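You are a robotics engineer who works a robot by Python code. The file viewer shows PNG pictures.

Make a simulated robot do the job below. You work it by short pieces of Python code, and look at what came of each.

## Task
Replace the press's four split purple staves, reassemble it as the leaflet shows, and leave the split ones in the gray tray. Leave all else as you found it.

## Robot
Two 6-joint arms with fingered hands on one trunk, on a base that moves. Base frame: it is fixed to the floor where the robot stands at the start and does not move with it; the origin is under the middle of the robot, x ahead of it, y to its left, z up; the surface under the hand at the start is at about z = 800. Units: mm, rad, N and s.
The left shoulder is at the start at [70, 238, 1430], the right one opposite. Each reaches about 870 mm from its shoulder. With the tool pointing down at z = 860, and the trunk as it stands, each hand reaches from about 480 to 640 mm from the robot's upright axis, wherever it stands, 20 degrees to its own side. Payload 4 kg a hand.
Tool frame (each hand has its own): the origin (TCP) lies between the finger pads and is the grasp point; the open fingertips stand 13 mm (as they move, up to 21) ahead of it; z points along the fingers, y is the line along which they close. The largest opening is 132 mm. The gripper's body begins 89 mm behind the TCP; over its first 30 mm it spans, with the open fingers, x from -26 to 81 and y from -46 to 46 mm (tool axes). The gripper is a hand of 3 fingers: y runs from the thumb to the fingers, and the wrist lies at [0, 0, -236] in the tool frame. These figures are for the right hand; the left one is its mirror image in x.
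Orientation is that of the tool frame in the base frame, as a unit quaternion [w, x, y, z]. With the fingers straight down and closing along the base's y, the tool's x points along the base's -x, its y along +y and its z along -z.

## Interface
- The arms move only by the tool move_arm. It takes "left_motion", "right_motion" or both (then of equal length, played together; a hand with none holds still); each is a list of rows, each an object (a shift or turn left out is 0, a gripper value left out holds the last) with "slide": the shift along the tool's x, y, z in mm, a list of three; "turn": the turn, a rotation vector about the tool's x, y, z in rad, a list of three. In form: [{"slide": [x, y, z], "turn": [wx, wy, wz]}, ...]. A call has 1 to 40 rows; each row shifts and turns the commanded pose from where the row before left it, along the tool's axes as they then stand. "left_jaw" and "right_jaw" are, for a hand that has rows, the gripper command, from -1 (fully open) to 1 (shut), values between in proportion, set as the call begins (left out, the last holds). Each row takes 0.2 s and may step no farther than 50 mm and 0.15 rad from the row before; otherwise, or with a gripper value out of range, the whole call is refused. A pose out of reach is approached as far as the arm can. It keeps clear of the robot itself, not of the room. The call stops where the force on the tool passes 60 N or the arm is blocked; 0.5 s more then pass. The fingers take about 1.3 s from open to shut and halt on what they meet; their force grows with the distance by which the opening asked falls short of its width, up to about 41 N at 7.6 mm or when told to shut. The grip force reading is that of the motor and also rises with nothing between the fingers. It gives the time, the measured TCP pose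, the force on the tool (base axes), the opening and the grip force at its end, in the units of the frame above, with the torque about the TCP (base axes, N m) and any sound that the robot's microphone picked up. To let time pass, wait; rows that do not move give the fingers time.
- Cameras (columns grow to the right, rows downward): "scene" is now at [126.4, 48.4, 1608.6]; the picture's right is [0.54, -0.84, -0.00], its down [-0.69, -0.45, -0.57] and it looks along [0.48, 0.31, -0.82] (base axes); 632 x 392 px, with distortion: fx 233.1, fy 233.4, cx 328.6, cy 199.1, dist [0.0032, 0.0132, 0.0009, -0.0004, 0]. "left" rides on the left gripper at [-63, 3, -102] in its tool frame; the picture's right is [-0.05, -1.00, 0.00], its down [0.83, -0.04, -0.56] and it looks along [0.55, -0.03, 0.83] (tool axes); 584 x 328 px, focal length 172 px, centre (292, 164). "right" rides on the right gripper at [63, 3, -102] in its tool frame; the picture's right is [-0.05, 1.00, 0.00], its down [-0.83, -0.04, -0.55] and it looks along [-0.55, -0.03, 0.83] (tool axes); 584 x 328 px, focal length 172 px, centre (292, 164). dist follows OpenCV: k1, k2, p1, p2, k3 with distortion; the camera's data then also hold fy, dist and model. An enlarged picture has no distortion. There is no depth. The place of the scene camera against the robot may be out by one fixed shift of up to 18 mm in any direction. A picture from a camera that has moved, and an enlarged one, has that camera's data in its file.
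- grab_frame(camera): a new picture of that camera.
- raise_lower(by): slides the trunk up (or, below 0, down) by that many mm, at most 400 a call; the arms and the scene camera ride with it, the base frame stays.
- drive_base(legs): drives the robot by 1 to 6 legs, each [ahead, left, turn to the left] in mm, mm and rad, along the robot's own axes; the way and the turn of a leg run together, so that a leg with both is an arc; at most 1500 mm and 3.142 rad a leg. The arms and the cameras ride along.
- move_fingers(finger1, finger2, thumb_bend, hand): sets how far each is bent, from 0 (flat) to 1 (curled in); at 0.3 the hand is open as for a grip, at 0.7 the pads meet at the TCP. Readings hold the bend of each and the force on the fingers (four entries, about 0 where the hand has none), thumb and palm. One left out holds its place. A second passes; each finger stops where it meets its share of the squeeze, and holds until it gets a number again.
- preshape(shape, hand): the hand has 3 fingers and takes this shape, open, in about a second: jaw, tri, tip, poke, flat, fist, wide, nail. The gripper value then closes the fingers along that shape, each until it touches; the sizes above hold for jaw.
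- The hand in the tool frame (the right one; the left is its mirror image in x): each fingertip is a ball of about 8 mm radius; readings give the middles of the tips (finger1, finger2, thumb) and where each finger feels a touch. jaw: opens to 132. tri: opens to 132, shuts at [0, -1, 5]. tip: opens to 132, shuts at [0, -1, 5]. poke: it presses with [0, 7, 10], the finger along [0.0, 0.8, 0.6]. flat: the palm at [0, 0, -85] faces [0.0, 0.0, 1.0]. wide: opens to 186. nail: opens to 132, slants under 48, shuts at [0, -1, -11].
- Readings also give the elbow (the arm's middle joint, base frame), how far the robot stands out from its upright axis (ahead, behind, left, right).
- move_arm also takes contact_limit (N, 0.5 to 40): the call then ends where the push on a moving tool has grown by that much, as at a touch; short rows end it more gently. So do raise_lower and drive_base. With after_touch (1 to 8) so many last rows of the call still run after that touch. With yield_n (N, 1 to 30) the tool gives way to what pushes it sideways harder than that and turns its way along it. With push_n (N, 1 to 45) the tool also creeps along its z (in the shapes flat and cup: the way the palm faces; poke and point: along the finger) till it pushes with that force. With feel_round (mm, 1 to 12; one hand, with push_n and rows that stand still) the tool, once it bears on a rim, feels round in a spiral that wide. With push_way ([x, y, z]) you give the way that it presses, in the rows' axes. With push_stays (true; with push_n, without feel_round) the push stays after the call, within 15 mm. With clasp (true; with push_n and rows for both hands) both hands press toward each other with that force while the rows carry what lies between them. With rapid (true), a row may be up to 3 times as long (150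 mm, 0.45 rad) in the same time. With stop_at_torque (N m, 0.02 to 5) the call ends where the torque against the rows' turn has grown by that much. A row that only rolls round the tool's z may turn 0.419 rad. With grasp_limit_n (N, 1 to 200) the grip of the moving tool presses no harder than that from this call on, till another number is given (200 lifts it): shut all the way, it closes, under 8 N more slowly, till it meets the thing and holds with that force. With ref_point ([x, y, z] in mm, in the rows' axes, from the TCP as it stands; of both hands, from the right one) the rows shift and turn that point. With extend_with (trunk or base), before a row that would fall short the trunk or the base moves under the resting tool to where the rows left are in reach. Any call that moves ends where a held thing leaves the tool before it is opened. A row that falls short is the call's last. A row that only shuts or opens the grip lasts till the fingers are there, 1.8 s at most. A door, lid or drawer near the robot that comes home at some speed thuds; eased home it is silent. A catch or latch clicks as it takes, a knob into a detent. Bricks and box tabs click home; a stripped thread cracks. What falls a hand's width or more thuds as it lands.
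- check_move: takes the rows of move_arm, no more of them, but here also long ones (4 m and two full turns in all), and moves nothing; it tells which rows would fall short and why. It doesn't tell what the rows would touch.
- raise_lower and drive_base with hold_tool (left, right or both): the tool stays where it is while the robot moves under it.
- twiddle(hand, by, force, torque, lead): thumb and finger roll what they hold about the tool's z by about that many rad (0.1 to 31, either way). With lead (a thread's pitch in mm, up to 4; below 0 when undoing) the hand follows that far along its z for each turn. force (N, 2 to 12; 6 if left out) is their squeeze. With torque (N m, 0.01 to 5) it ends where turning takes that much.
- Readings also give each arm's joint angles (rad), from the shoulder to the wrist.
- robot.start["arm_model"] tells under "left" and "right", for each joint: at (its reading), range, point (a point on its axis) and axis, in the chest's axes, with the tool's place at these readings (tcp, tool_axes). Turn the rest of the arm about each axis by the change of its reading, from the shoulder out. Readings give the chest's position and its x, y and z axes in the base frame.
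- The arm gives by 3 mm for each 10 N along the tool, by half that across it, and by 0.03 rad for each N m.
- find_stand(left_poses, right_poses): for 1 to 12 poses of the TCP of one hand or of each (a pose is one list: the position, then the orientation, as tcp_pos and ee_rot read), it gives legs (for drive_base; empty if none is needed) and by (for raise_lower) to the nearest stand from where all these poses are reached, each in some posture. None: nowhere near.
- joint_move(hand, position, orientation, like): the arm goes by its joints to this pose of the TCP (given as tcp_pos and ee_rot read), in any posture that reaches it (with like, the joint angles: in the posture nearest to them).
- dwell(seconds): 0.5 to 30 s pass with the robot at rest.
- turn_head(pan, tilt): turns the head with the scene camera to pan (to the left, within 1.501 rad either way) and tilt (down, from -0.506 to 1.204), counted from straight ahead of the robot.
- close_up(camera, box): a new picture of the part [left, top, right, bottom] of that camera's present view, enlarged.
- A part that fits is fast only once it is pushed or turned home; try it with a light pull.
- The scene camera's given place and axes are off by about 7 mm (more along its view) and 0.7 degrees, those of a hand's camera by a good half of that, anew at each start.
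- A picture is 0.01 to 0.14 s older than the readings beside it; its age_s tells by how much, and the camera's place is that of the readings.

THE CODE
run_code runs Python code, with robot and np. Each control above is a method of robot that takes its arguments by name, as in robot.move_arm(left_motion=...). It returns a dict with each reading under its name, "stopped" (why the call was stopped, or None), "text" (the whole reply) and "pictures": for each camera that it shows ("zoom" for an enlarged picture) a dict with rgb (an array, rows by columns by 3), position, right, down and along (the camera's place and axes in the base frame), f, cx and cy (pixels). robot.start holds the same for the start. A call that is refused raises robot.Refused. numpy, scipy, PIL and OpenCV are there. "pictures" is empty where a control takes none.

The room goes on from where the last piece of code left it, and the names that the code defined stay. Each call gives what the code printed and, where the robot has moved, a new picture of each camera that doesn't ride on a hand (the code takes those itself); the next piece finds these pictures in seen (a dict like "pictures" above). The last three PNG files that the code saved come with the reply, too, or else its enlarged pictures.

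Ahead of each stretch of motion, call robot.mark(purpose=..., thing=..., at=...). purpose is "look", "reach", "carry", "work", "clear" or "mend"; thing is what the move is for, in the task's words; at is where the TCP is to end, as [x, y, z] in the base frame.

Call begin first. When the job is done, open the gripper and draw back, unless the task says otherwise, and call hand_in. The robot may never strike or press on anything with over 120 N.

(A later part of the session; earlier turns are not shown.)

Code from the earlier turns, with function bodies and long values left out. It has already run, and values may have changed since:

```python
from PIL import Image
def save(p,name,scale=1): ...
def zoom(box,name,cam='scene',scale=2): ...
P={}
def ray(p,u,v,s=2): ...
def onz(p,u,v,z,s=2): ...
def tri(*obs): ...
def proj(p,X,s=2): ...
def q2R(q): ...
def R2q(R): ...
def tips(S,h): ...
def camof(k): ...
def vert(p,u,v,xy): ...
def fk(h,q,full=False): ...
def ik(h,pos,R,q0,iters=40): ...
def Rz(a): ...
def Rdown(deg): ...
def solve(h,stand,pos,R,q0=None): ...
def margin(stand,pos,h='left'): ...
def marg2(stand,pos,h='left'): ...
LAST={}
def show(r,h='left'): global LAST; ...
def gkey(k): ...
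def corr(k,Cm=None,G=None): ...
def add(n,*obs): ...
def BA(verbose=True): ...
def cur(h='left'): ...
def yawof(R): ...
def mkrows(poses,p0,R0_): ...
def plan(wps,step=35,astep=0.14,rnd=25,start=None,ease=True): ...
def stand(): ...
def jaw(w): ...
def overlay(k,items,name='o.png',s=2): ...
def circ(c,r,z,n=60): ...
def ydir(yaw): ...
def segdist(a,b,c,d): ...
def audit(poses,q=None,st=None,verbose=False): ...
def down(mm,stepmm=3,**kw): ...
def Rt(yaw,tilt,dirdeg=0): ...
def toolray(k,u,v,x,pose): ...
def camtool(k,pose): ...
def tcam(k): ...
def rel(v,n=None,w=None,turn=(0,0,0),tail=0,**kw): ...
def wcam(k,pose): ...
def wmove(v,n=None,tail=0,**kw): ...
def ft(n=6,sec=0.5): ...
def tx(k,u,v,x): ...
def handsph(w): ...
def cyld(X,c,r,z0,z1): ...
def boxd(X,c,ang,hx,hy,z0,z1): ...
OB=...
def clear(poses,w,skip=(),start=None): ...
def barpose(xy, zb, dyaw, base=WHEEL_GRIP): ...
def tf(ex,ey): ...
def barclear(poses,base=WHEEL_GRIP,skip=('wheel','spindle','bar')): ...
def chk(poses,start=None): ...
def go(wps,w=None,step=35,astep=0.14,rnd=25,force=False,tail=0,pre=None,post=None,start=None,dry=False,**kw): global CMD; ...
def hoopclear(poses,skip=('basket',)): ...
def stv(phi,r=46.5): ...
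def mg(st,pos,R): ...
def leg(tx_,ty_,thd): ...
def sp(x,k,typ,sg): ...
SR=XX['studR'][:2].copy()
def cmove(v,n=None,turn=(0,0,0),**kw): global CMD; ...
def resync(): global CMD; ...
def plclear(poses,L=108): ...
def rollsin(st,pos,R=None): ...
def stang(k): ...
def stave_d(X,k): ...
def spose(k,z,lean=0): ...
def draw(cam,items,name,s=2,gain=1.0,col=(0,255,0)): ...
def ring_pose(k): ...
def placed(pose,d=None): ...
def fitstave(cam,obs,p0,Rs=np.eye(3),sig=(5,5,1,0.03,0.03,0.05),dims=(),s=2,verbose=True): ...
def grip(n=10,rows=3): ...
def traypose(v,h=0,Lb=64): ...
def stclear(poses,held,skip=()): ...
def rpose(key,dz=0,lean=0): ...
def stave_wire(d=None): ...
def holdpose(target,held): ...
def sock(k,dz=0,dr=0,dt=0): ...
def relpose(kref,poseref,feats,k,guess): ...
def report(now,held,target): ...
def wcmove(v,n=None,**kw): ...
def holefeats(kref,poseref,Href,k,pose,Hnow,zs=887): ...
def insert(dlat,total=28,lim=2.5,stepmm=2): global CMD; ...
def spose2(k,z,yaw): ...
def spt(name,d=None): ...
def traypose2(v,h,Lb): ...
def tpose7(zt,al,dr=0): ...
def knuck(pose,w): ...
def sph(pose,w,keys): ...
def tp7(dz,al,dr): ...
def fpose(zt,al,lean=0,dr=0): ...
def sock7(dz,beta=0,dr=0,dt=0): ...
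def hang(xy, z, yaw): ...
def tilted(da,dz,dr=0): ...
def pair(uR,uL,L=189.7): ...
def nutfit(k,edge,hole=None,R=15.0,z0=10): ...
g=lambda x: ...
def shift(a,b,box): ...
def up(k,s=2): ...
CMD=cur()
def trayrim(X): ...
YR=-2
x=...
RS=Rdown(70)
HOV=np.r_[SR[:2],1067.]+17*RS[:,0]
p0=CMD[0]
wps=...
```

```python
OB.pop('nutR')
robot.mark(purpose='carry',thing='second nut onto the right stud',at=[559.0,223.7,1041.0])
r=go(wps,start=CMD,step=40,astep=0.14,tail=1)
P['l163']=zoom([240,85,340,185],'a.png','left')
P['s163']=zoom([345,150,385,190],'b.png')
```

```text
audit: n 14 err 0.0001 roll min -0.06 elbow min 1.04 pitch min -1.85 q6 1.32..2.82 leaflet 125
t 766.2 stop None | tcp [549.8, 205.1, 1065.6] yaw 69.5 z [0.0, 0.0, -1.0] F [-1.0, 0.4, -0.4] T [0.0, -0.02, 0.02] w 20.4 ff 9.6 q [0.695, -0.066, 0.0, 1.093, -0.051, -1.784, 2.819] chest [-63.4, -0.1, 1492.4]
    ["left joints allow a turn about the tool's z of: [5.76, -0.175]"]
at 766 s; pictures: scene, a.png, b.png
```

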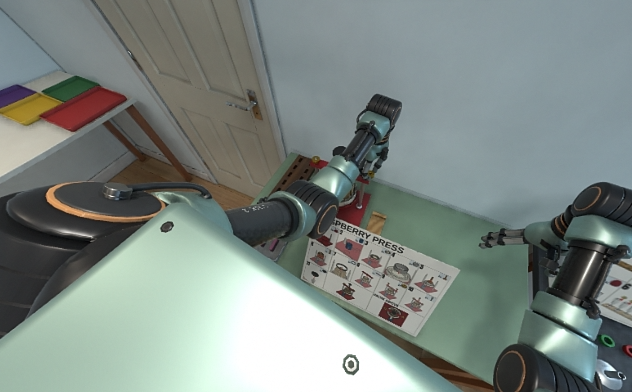

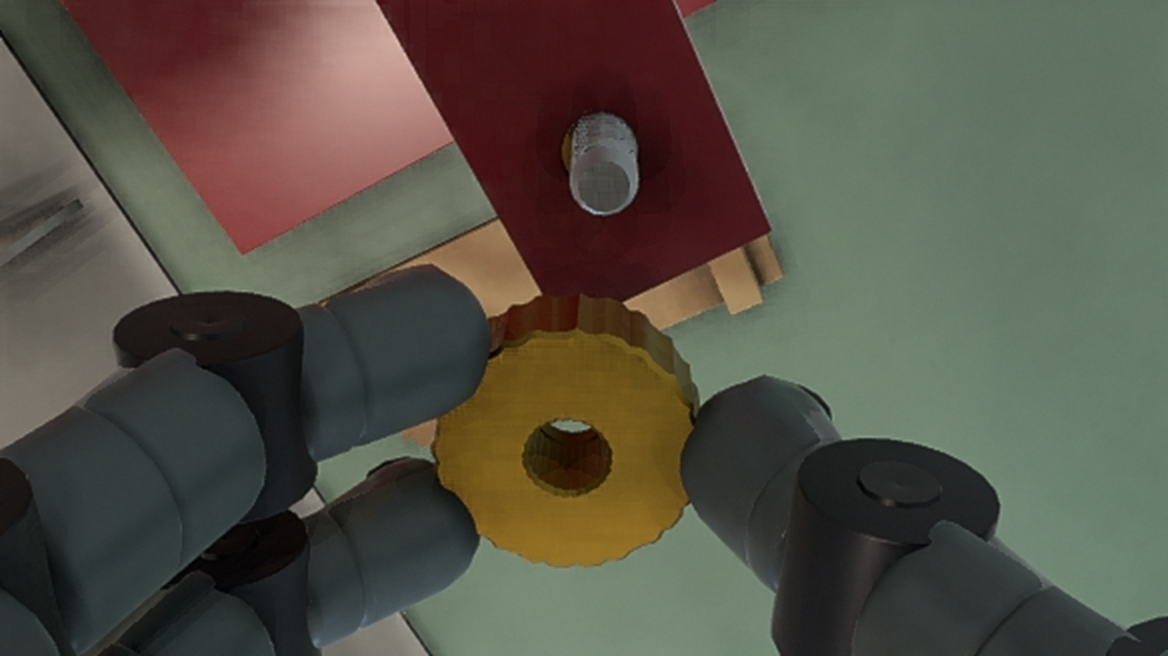

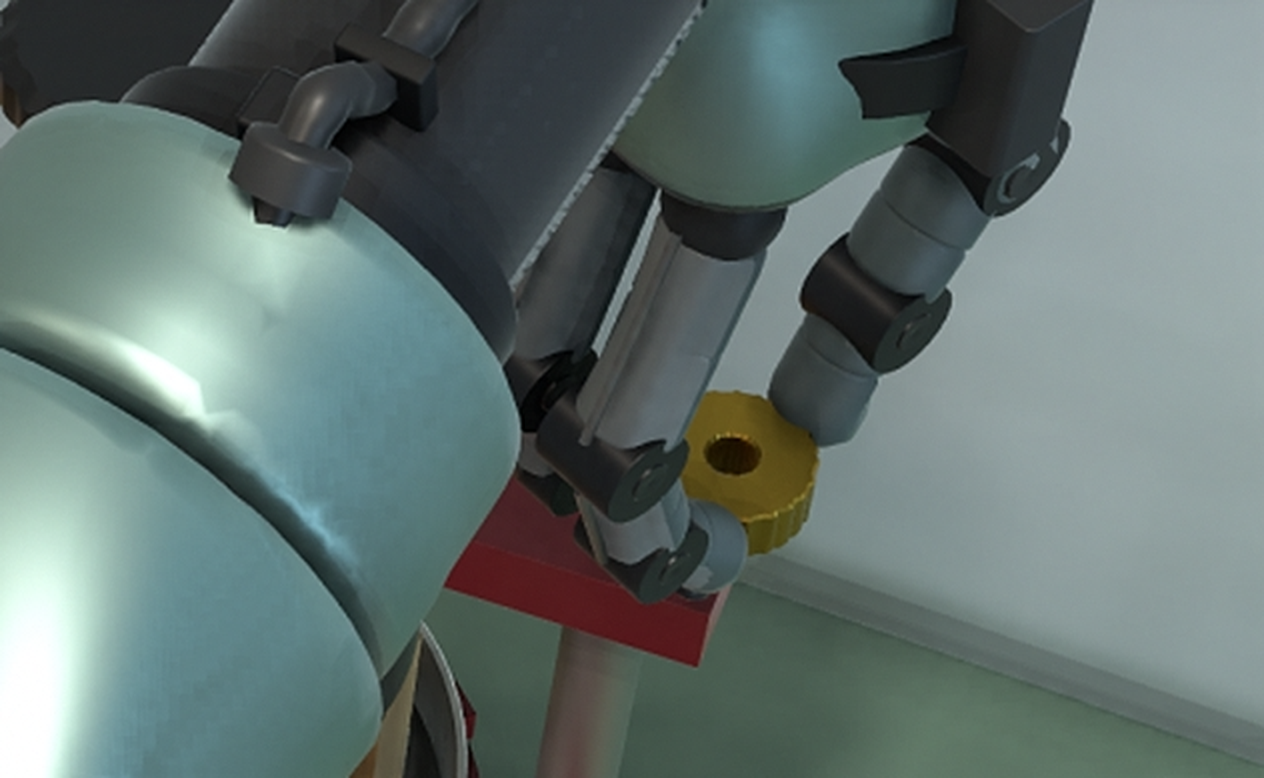

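```python
xn=nutfit('l163',[(434,448),(694,425),(578,329),(575,567),(660,363),(660,535),(500,547),(510,345)],(568,457),R=14.5,z0=1)
c=tcam('l163'); p,R=cur()
for zs in (25,26.9,29):
    st=onz(c,604,187,zs); print(zs,'stud top in tool',st,'world',p+R@st, 'dia',np.linalg.norm(onz(c,570,180,zs)-onz(c,638,180,zs)))
for zb in (43,44.6,46):
    print(zb,'stud foot',onz(c,602,145,zb),'bar corner',onz(c,771,232,zb),'bar width',np.linalg.norm(np.cross((onz(c,677,0,zb)-onz(c,771,232,zb))/np.linalg.norm(onz(c,677,0,zb)-onz(c,771,232,zb)),onz(c,500,219,zb)-onz(c,771,232,zb))))
print(LAST['left_fingertips'],LAST['left_touch'],LAST['left_finger forces'])
Image.fromarray(up('l141')).save('a.png'); Image.fromarray(up('l142')).save('b.png')
```

```text
nut top in tool [-0.34 -0.23  3.29] [-0.11 -0.51  0.42  0.3   0.18  0.06 -0.17 -0.22] hole [-0.26 -0.26  3.29]
25 stud top in tool [-22.96  -3.    25.  ] world [ 560.66  225.56 1040.6 ] dia 7.653000753996991
26.9 stud top in tool [-22.37  -3.04  26.9 ] world [ 560.49  224.99 1038.7 ] dia 7.767962549077972
29 stud top in tool [-21.72  -3.08  29.  ] world [ 560.3   224.36 1036.6 ] dia 7.895025585746422
43 stud foot [-22.68  -2.85  43.  ] bar corner [-12.57 -25.73  43.  ] bar width 31.40464798584757
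44.6 stud foot [-22.24  -2.88  44.6 ] bar corner [-12.01 -26.02  44.6 ] bar width 31.7524222634102
46 stud foot [-21.86  -2.9   46.  ] bar corner [-11.53 -26.26  46.  ] bar width 32.0567247562775
[[-12.5, 16.8, 6.6], [12.4, 18.7, 5.4], [0.3, -20.8, 3.7]] [[-7.5, 11.8, 6.0], [9.5, 12.5, 5.3], [-1.1, -15.4, 4.1]] [5.3, 4.5, 0.0, 0.1, 9.2, 0.1]
at 766 s; pictures: a.png, b.png
```

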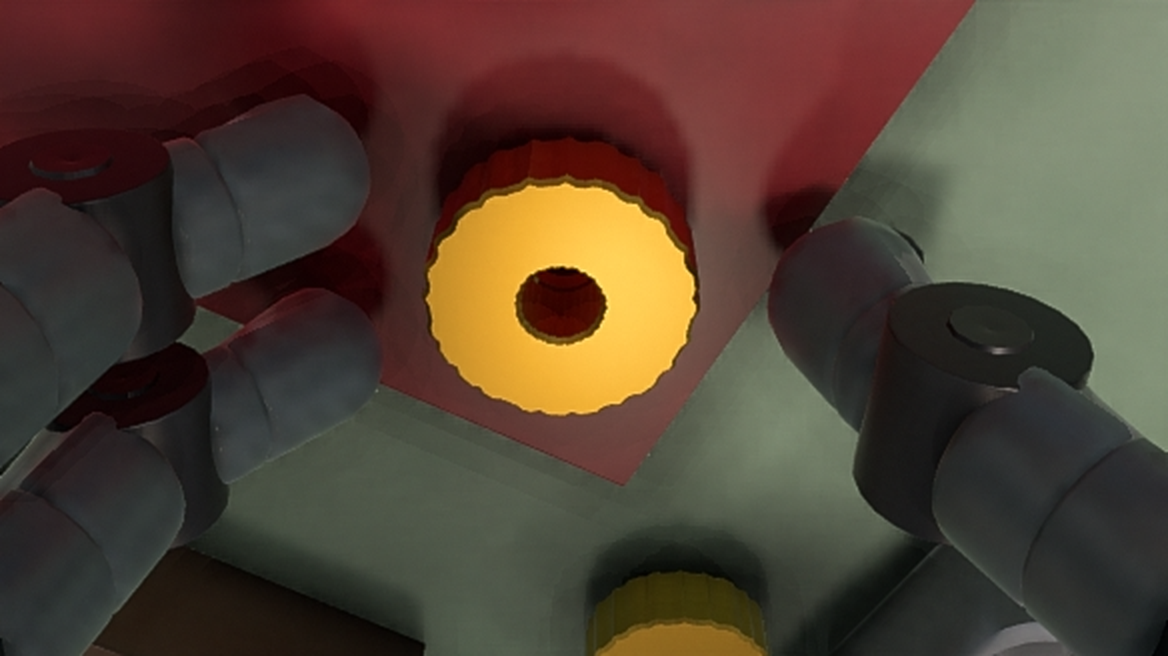

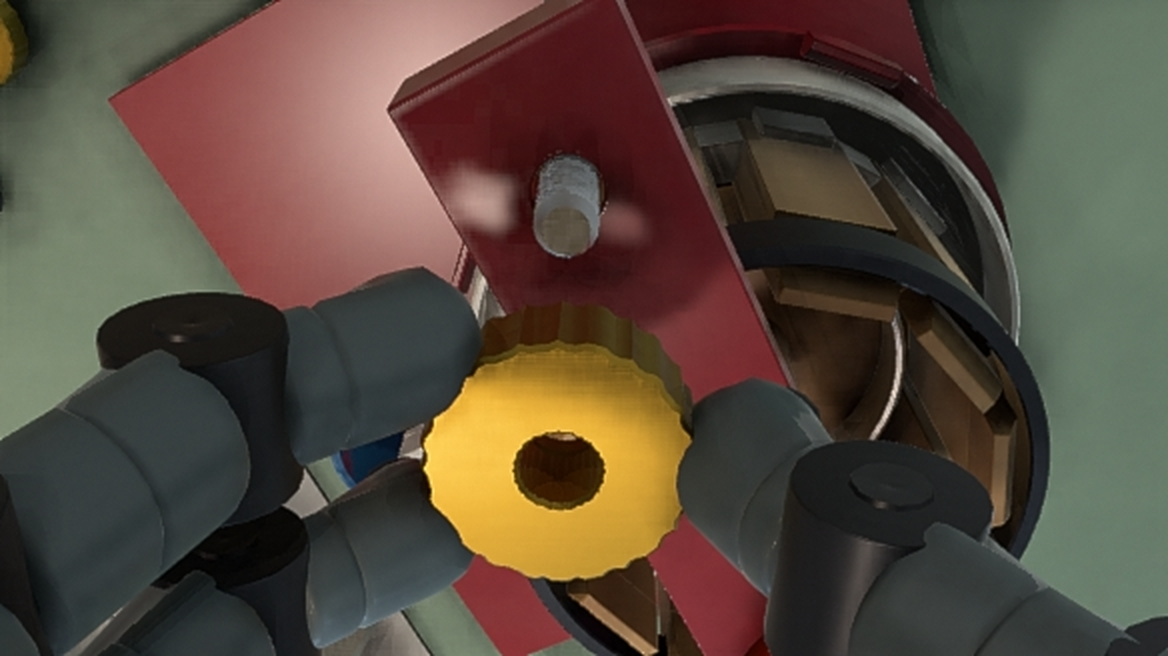

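```python
POSE163=cur()
r=cmove([-21.3,-2.5,5.0],2,tail=2)
P['l164']=zoom([240,85,340,185],'a.png','left')
P['s164']=zoom([350,155,380,185],'b.png')
print('measured shift in tool',POSE163[1].T@(cur()[0]-POSE163[0]))
```

```text
t 767.2 stop None | tcp [559.6, 223.9, 1061.3] yaw 69.5 z [0.0, 0.0, -1.0] F [0.4, -0.8, 1.0] T [0.01, 0.0, -0.01] w 20.5 ff 9.9 q [0.73, -0.023, 0.0, 1.021, -0.016, -1.745, 2.8] chest [-63.6, -0.1, 1492.4]
    ["left joints allow a turn about the tool's z of: [5.76, -0.175]"]
measured shift in tool [-21.04  -2.59   4.3 ]
at 767 s; pictures: scene, a.png, b.png
```

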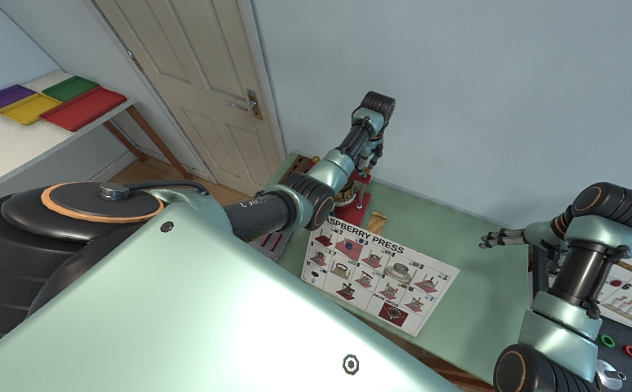

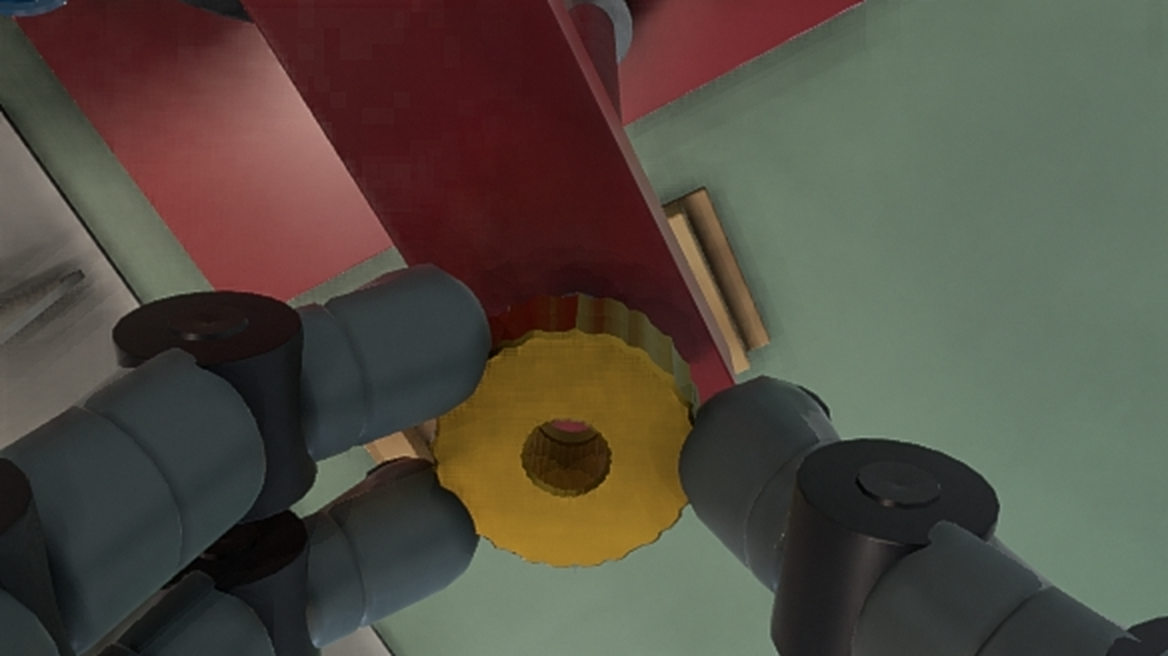

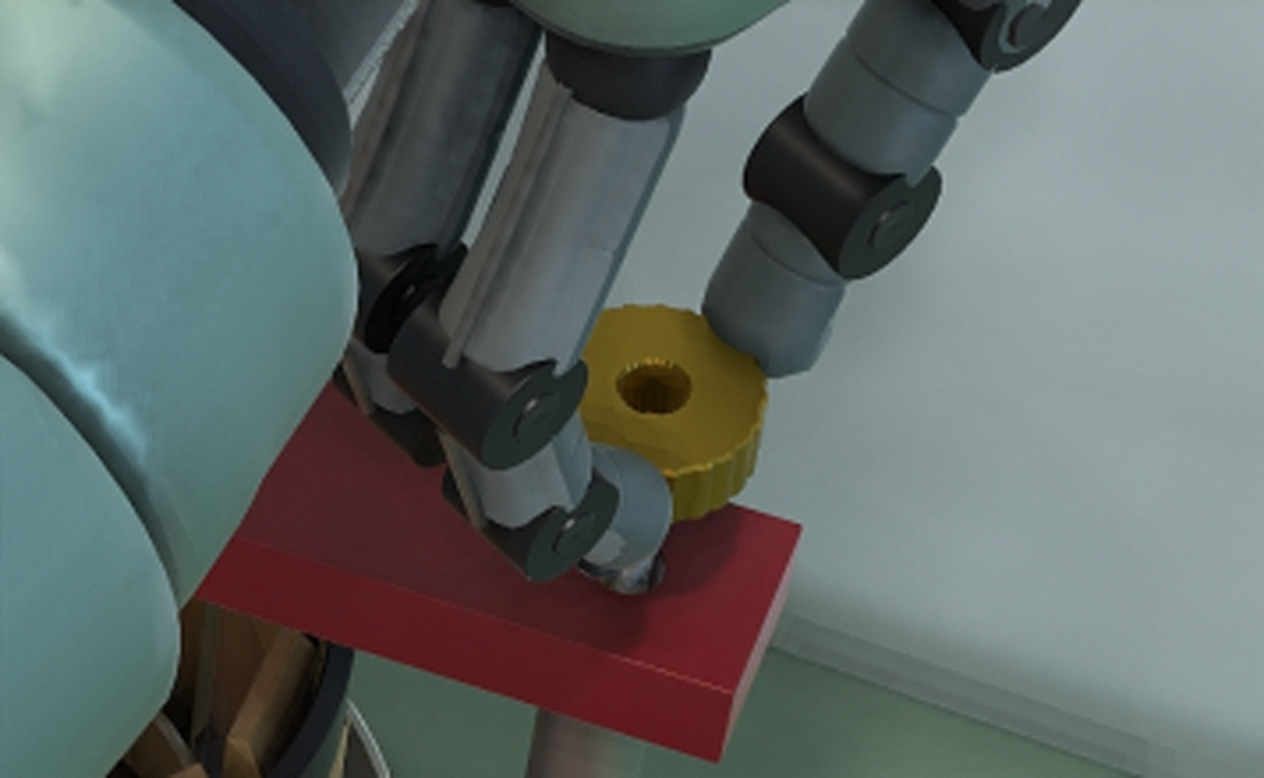

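```python
c0=tcam('l163'); c1=tcam('l164')
zb0=44.6; zb1=zb0-4.3
def line(c,a,b,z): 
    A=onz(c,*a,z);B=onz(c,*b,z); d=(B-A)[:2]; d/=np.linalg.norm(d); n=np.array([-d[1],d[0]]); return d,n,A[:2]
for nm,a0,b0,a1,b1 in [('right',(677,0),(771,232),(548,0),(733,385)),('left',(378,0),(535,285),(244,0),(405,265))]:
    d0,n0,A0_=line(c0,a0,b0,zb0); d1,n1,A1_=line(c1,a1,b1,zb1)
    st0=np.array([-22.3,-3.0]); 
    print(nm,'dir',d0,d1,'stud to edge',(A0_-st0)@n0,'nut axis to edge',(A1_-xn[:2])@n1,'n',n0)
# far marks
z0=1065.6-814; z1=z0-4.3
print('stand corner',onz(c0,782,277,1065.6-805),onz(c1,769,345,1061.3-805))
print('predicted stud',np.array([-22.3,-3.0])-np.array([-21.04,-2.59]))
```

```text
right dir [ 0.88 -0.48] [ 0.87 -0.49] stud to edge -15.269505619788305 nut axis to edge -15.334067807351053 n [0.48 0.88]
left dir [ 0.87 -0.49] [ 0.88 -0.48] stud to edge 16.66925392554055 nut axis to edge 16.686399036476576 n [0.49 0.87]
stand corner [ 77.7  -70.09 260.6 ] [100.91 -68.32 256.3 ]
predicted stud [-1.26 -0.41]
at 767 s; pictures: none, as the robot has not moved
```

```python
r=insert(CMD[1]@np.array([-0.3,0.15,0]),total=22,lim=2.5,stepmm=2)
P['l165']=zoom([240,85,340,185],'a.png','left')
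P['s165']=zoom([350,155,380,185],'b.png')
print(LAST['left_fingertips'],LAST['left_touch'],LAST['left_finger forces'])
```

```text
t 770.0 stop stopped in row 11 (left hand): the force on the tool changed by as much as was asked; the commanded pose now lies on the row's line, as far along as the tool got | tcp [560.6, 225.2, 1045.0] yaw 69.4 z [-0.002, -0.001, -1.0] F [-0.6, -0.3, -0.1] T [0.01, 0.03, -0.02] w 20.5 ff 10.8 q [0.733, -0.023, 0.0, 0.962, -0.016, -1.693, 2.8] chest [-63.5, -0.0, 1492.3]
    ["left joints allow a turn about the tool's z of: [5.76, -0.175]", "stopped in row 11 (left hand): the force on the tool changed by as much as was asked; the commanded pose now lies on the row's line, as far along as the tool got"]
[[-12.5, 16.8, 6.6], [12.4, 18.7, 5.4], [0.3, -20.8, 3.7]] [[-8.5, 12.3, 5.8], [10.2, 13.2, 5.3], [-0.8, -14.1, 4.3]] [6.5, 5.6, 0.0, 0.0, 10.3, 0.0]
at 770 s; pictures: scene, a.png, b.png
```

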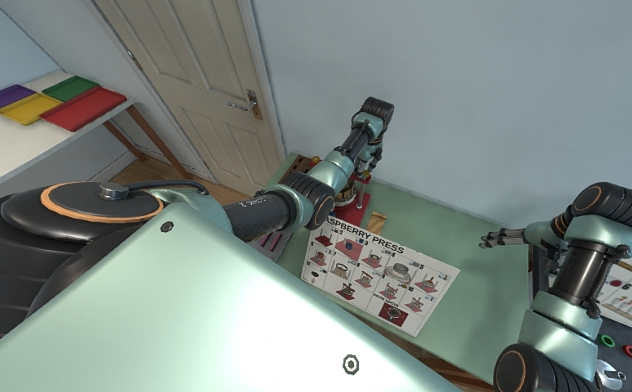

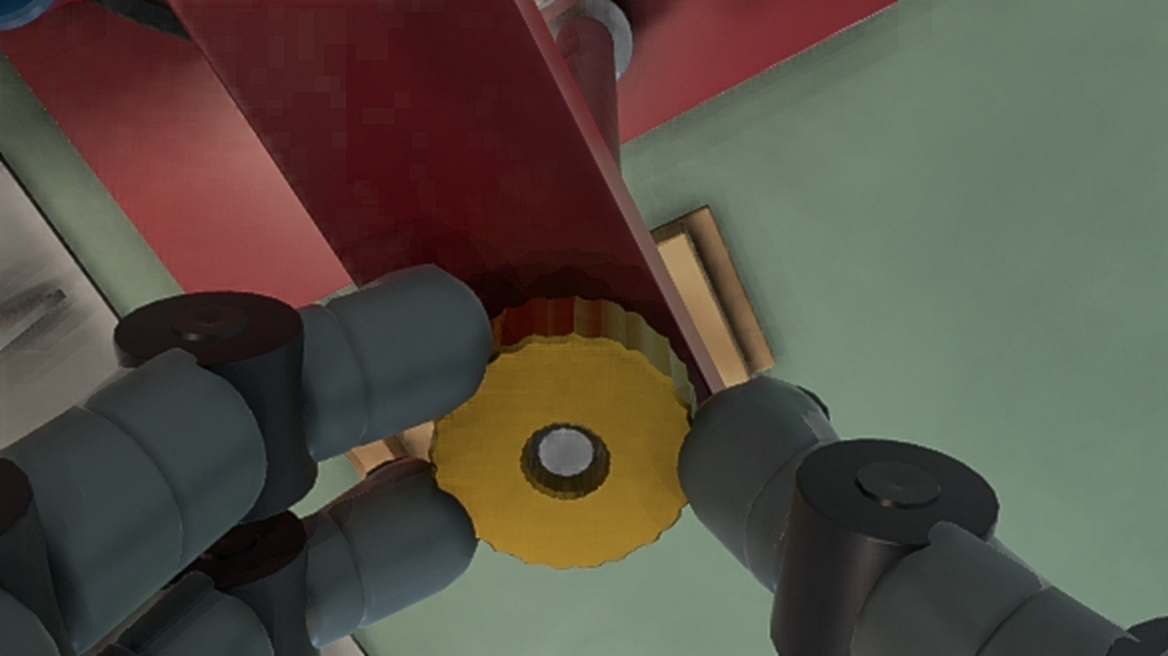

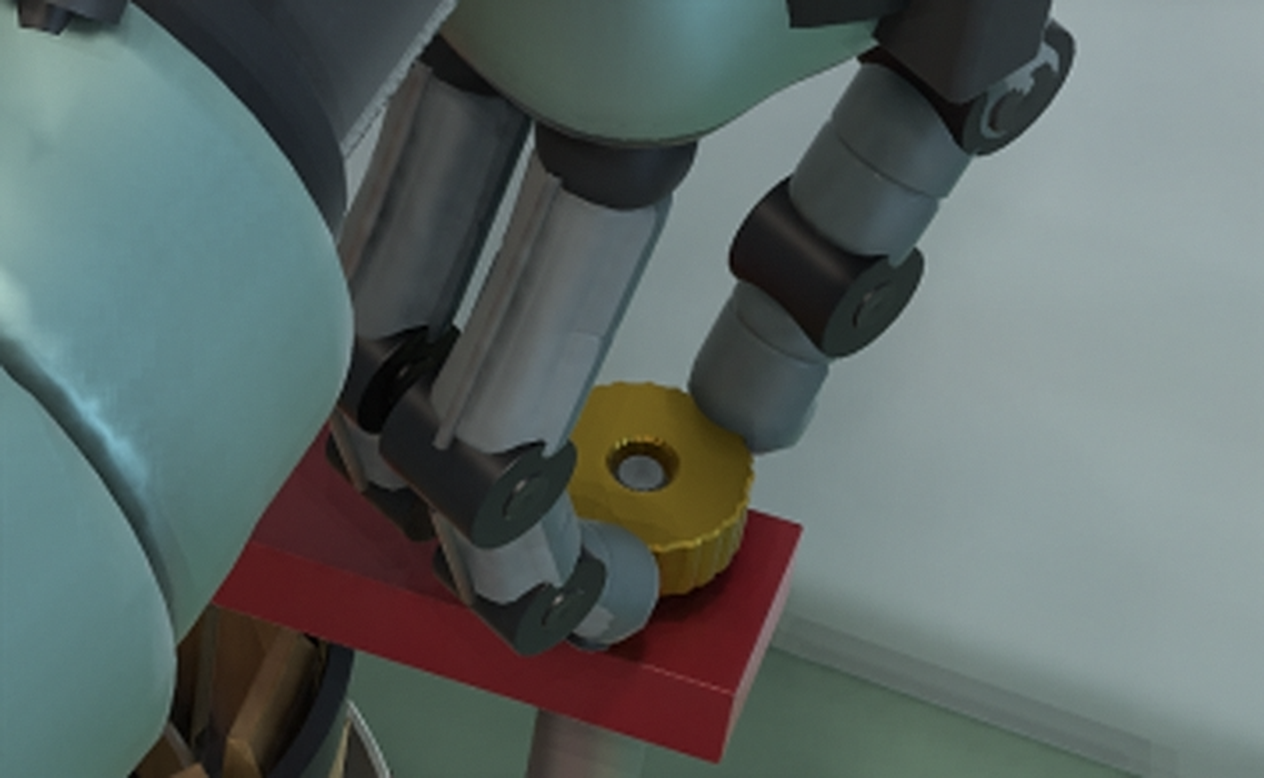

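```python
robot.mark(purpose='work',thing='second nut of the press',at=[560.4,225.0,1040.5])
r=robot.twiddle(hand='left',by=20,lead=1.25,force=8,torque=0.2); show(r); CMD=cur()
print(r['left_fingertips'],r['left_touch'],r['left_finger forces'])
P['l166']=zoom([220,85,360,205],'a.png','left')
P['s166']=zoom([350,155,380,185],'b.png')
P['s167']=zoom([305,140,335,170],'c.png')
```

```text
t 831.5 stop None | tcp [559.9, 224.4, 1040.2] yaw -176.8 z [0.016, -0.012, -1.0] F [-0.7, 0.8, 0.3] T [-0.01, -0.01, -0.01] w 30.3 ff 0.0 q [0.712, -0.019, 0.0, 0.984, -0.005, -1.677, -1.499] chest [-63.4, 0.2, 1492.4]
    ['fingers rolled: 20.001', 'strokes: 7']
Traceback (most recent call last):
  File "code225", line 4, in <module>
    print(r['left_fingertips'],r['left_touch'],r['left_finger forces'])
                               ~^^^^^^^^^^^^^^
KeyError: 'left_touch'
at 832 s; pictures: scene
```

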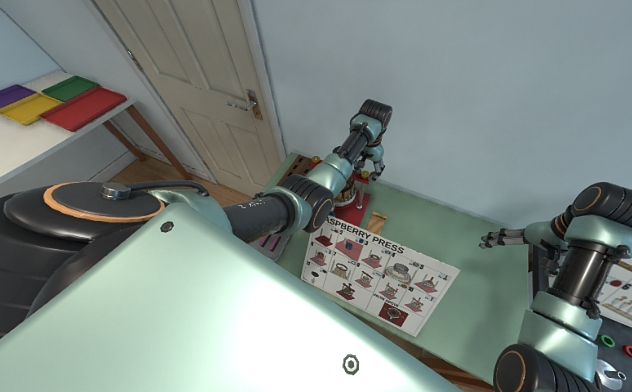

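```python
print(r['left_fingertips'])
P['l166']=zoom([220,85,360,205],'a.png','left')
P['s166']=zoom([350,155,380,185],'b.png')
P['s167']=zoom([305,140,335,170],'c.png')
```

```text
[[-11.9, 23.4, 5.9], [12.6, 23.2, 4.7], [0.4, -23.7, 3.9]]
at 832 s; pictures: a.png, b.png, c.png
```

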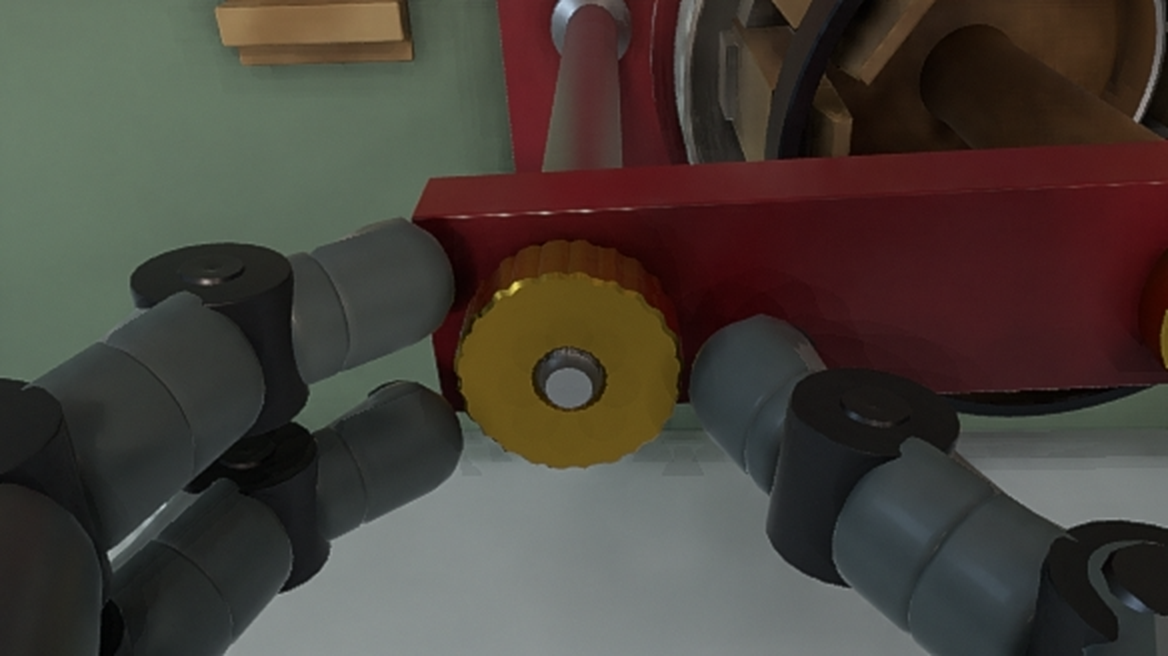

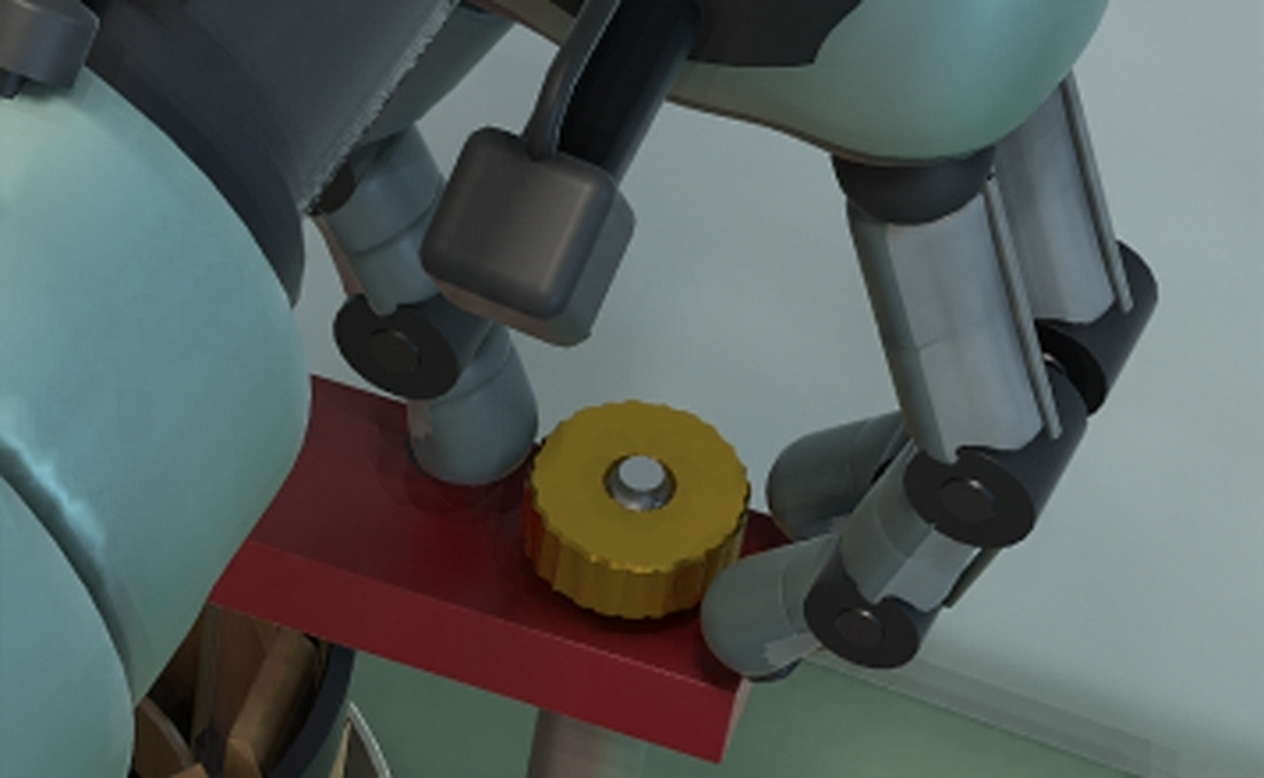

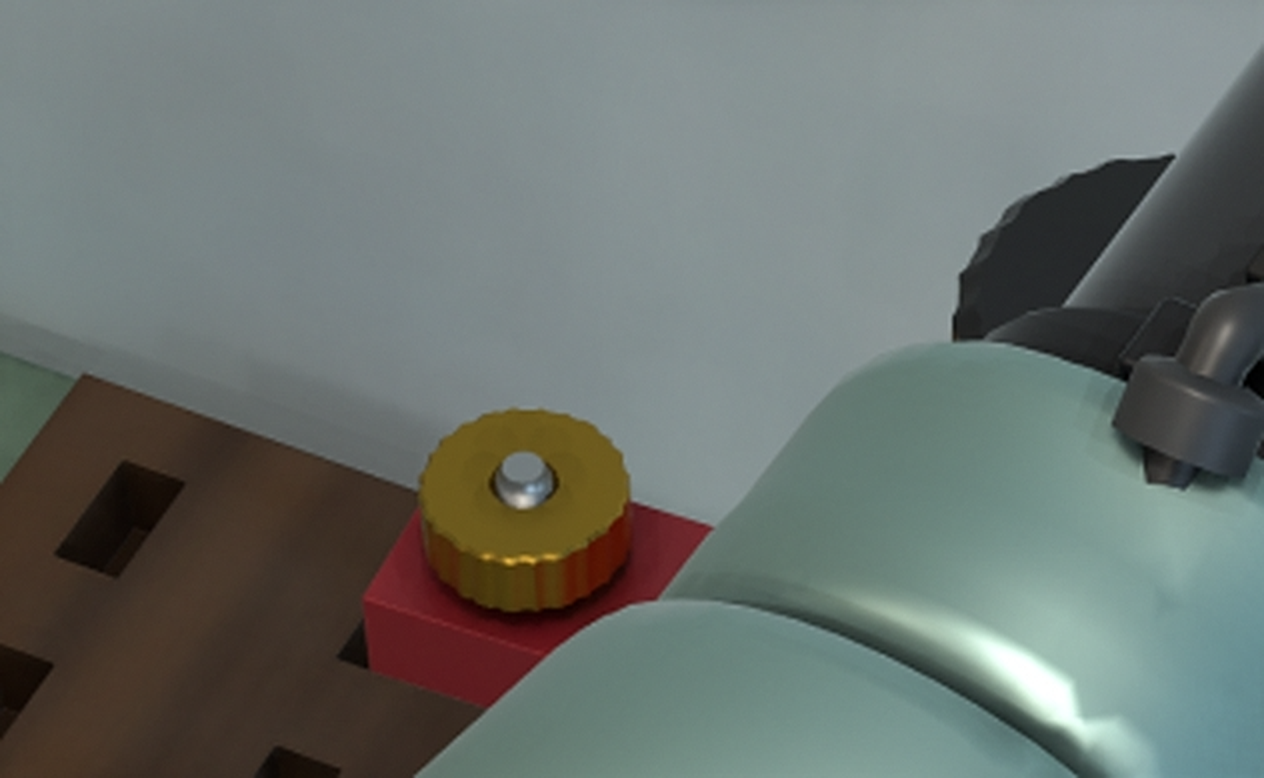

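```python
xn=nutfit('l166',[(455,368),(680,368),(570,273),(572,468),(490,299),(648,299),(490,437),(648,437)],(569,377),R=14.5,z0=2)
p,R=cur(); NW=p+R@xn; print('nut top world',NW,'tcp',p)
tgtp=np.r_[NW[:2],NW[2]+0.3]
ys=np.linspace(-176.8,72,13)[1:]
pre=[(p+(tgtp-p)*min(1,(i+1)/3),Rdown(y)) for i,y in enumerate(ys)]
clear(pre,[36],start=CMD)
audit(pre)
```

```text
nut top in tool [-0.91  0.07  3.45] [ 0.11 -0.06 -0.14  0.23 -0.07  0.27 -0.13 -0.22] hole [-0.72 -0.03  3.45]
nut top world [ 559.05  224.24 1036.74] tcp [ 559.9  224.4 1040.2]
clear: {'postR': (13.4, 7), 'wheel': (7.2, 0), 'spindle': (16.3, 9), 'bar': (3.0, 6)}
audit: n 12 err 0.0000 roll min -0.02 elbow min 0.91 pitch min -1.66 q6 -1.14..2.84 leaflet 192
at 832 s; pictures: none, as the robot has not moved
```

```python
robot.mark(purpose='work',thing='second nut of the press',at=[float(x) for x in tgtp])
first=(tgtp+[0,0,0.3],Rdown(-169.5))
rows=mkrows([first],*CMD)
a=np.radians(72+169.5); wts=np.array([0.7]+[1]*10+[0.5]); 
rows+=[{'turn':[0,0,float(-a*w_/wts.sum())]} for w_ in wts]+[{}]
print(robot.check_move(left_motion=rows)['text'].split('\n')[0])
r=robot.move_arm(left_motion=rows,left_jaw=jaw(35)); show(r); CMD=(first[0],Rdown(72))
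P['l168']=zoom([220,85,360,205],'a.png','left')
```

```text
every row is in reach
t 835.4 stop None | tcp [557.6, 224.3, 1037.6] yaw 71.9 z [-0.009, 0.006, -1.0] F [-1.2, -0.3, 0.2] T [0.02, 0.02, 0.0] w 35.4 ff 0.1 q [0.726, -0.026, 0.0, 0.949, -0.024, -1.681, 2.843] chest [-63.4, 0.2, 1492.4]
    ["left joints allow a turn about the tool's z of: [5.76, -0.175]"]
at 835 s; pictures: scene, a.png
```

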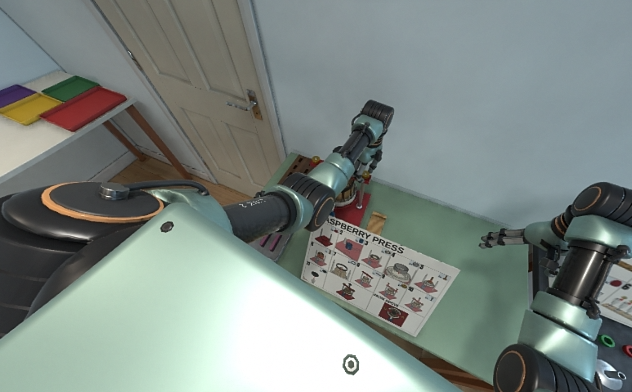

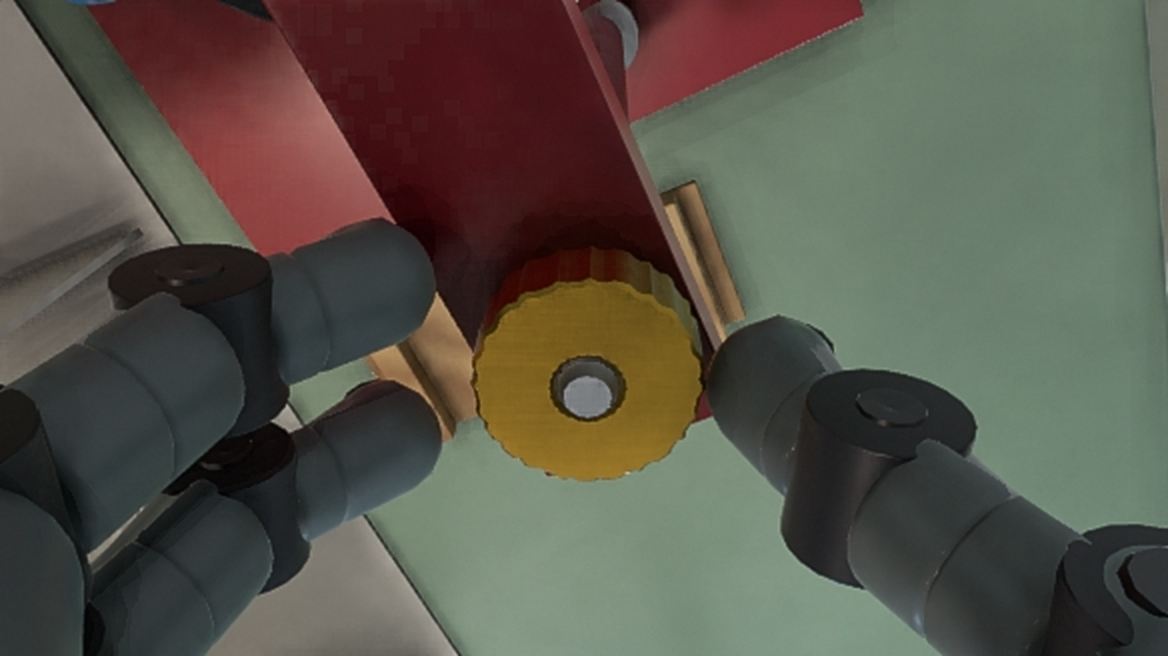

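```python
xn=nutfit('l168',[(473,378),(702,378),(587,280),(590,481),(508,307),(668,307),(508,449),(670,449)],(588,388),R=14.5,z0=1)
p,R=cur(); NW=p+R@xn; print('nut top world',NW)
tg=(np.r_[NW[:2],p[2]-0.3],Rdown(71.9))
rows=mkrows([tg],p,R); print(rows)
r=robot.move_arm(left_motion=rows+[{}]*2,left_jaw=1,grasp_limit_n=26); show(r); CMD=tg
print(r['left_fingertips'],r.get('left_touch'),r['left_finger forces'],r.get('left_mean force'))
P['l169']=zoom([220,85,360,205],'a.png','left')
```

```text
nut top in tool [-1.58 -2.48 -0.12] [-0.05 -0.18  0.02  0.34  0.06  0.11 -0.22 -0.1 ] hole [-1.34 -2.48 -0.12]
nut top world [ 560.45  225.03 1037.7 ]
[{'slide': [-1.5800380300153563, -2.4822405761988584, 0.27825236896263317], 'turn': [0.010440020081497307, 0.00263176621835243, -0.0006800109484185912]}]
t 836.5 stop None | tcp [560.3, 226.7, 1035.9] yaw 71.9 z [0.002, 0.001, -1.0] F [0.6, -0.1, -0.2] T [-0.01, 0.02, 0.01] w 22.2 ff 18.2 q [0.728, -0.023, 0.0, 0.944, -0.017, -1.667, 2.841] chest [-63.9, 0.2, 1492.4]
    ["left joints allow a turn about the tool's z of: [5.76, -0.175]"]
[[-11.8, 16.3, 5.2], [11.9, 17.9, 4.7], [-0.1, -20.9, 4.2]] [[-8.0, 11.4, 5.1], [9.0, 11.5, 5.0], [-1.4, -14.8, 3.4]] [3.6, 3.0, 0.0, 0.1, 6.6, 0.0] [0.08, -0.39, 0.16]
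at 837 s; pictures: scene, a.png
```

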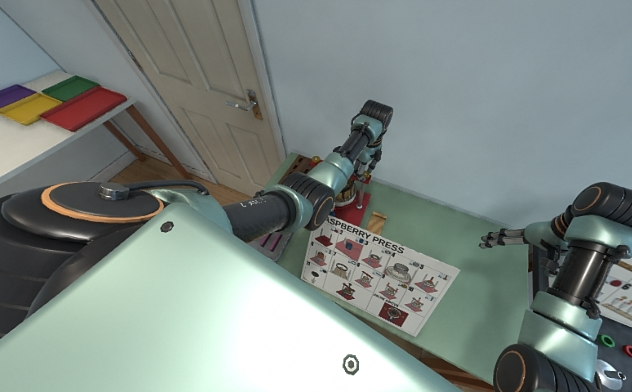

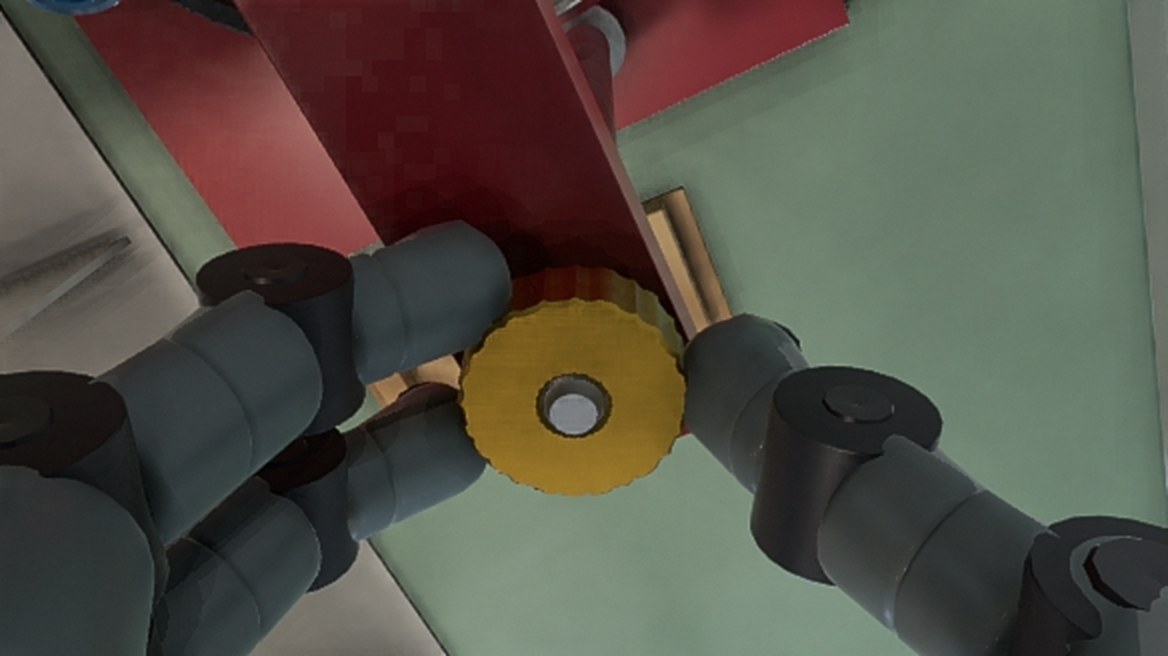

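```python
xn=nutfit('l169',[(459,392),(686,392),(574,298),(576,495),(495,324),(653,324),(495,463),(655,463)],(574,405),R=14.5,z0=1)
rows=[{}]+[{'slide':[0,0,0.015],'turn':[0,0,0.148]}]*38
r=robot.move_arm(left_motion=rows,stop_at_torque=0.25,ref_point=[float(xn[0])*0.7,float(xn[1]),0.0]); show(r); CMD=cur()
print(r['left_fingertips'],r.get('left_touch'),r['left_finger forces'],r.get('left_mean force'))
P['l170']=zoom([220,85,360,205],'a.png','left')
P['s170']=zoom([350,155,380,185],'b.png')
```

```text
nut top in tool [ 0.77 -0.75 -0.2 ] [ 0.03 -0.21 -0.    0.4  -0.03  0.22 -0.26 -0.16] hole [ 1.23 -0.82 -0.2 ]
t 844.9 stop None | tcp [559.6, 225.5, 1035.2] yaw 110.0 z [-0.003, -0.0, -1.0] F [-2.6, 2.0, 0.1] T [-0.02, 0.05, 0.03] w 21.8 ff 25.8 q [0.728, -0.023, 0.0, 0.942, -0.014, -1.667, -2.78] chest [-64.1, 0.7, 1491.2]
    ["left joints allow a turn about the tool's z of: [0.175, -5.76]"]
[[-12.2, 15.9, 4.6], [12.0, 17.9, 4.6], [-0.2, -20.0, 3.3]] [[-9.5, 10.5, 5.2], [8.5, 11.7, 5.6], [0.6, -13.6, 2.8]] [13.3, 13.6, 0.0, 0.0, 22.2, 0.1] None
at 845 s; pictures: scene, a.png, b.png
```

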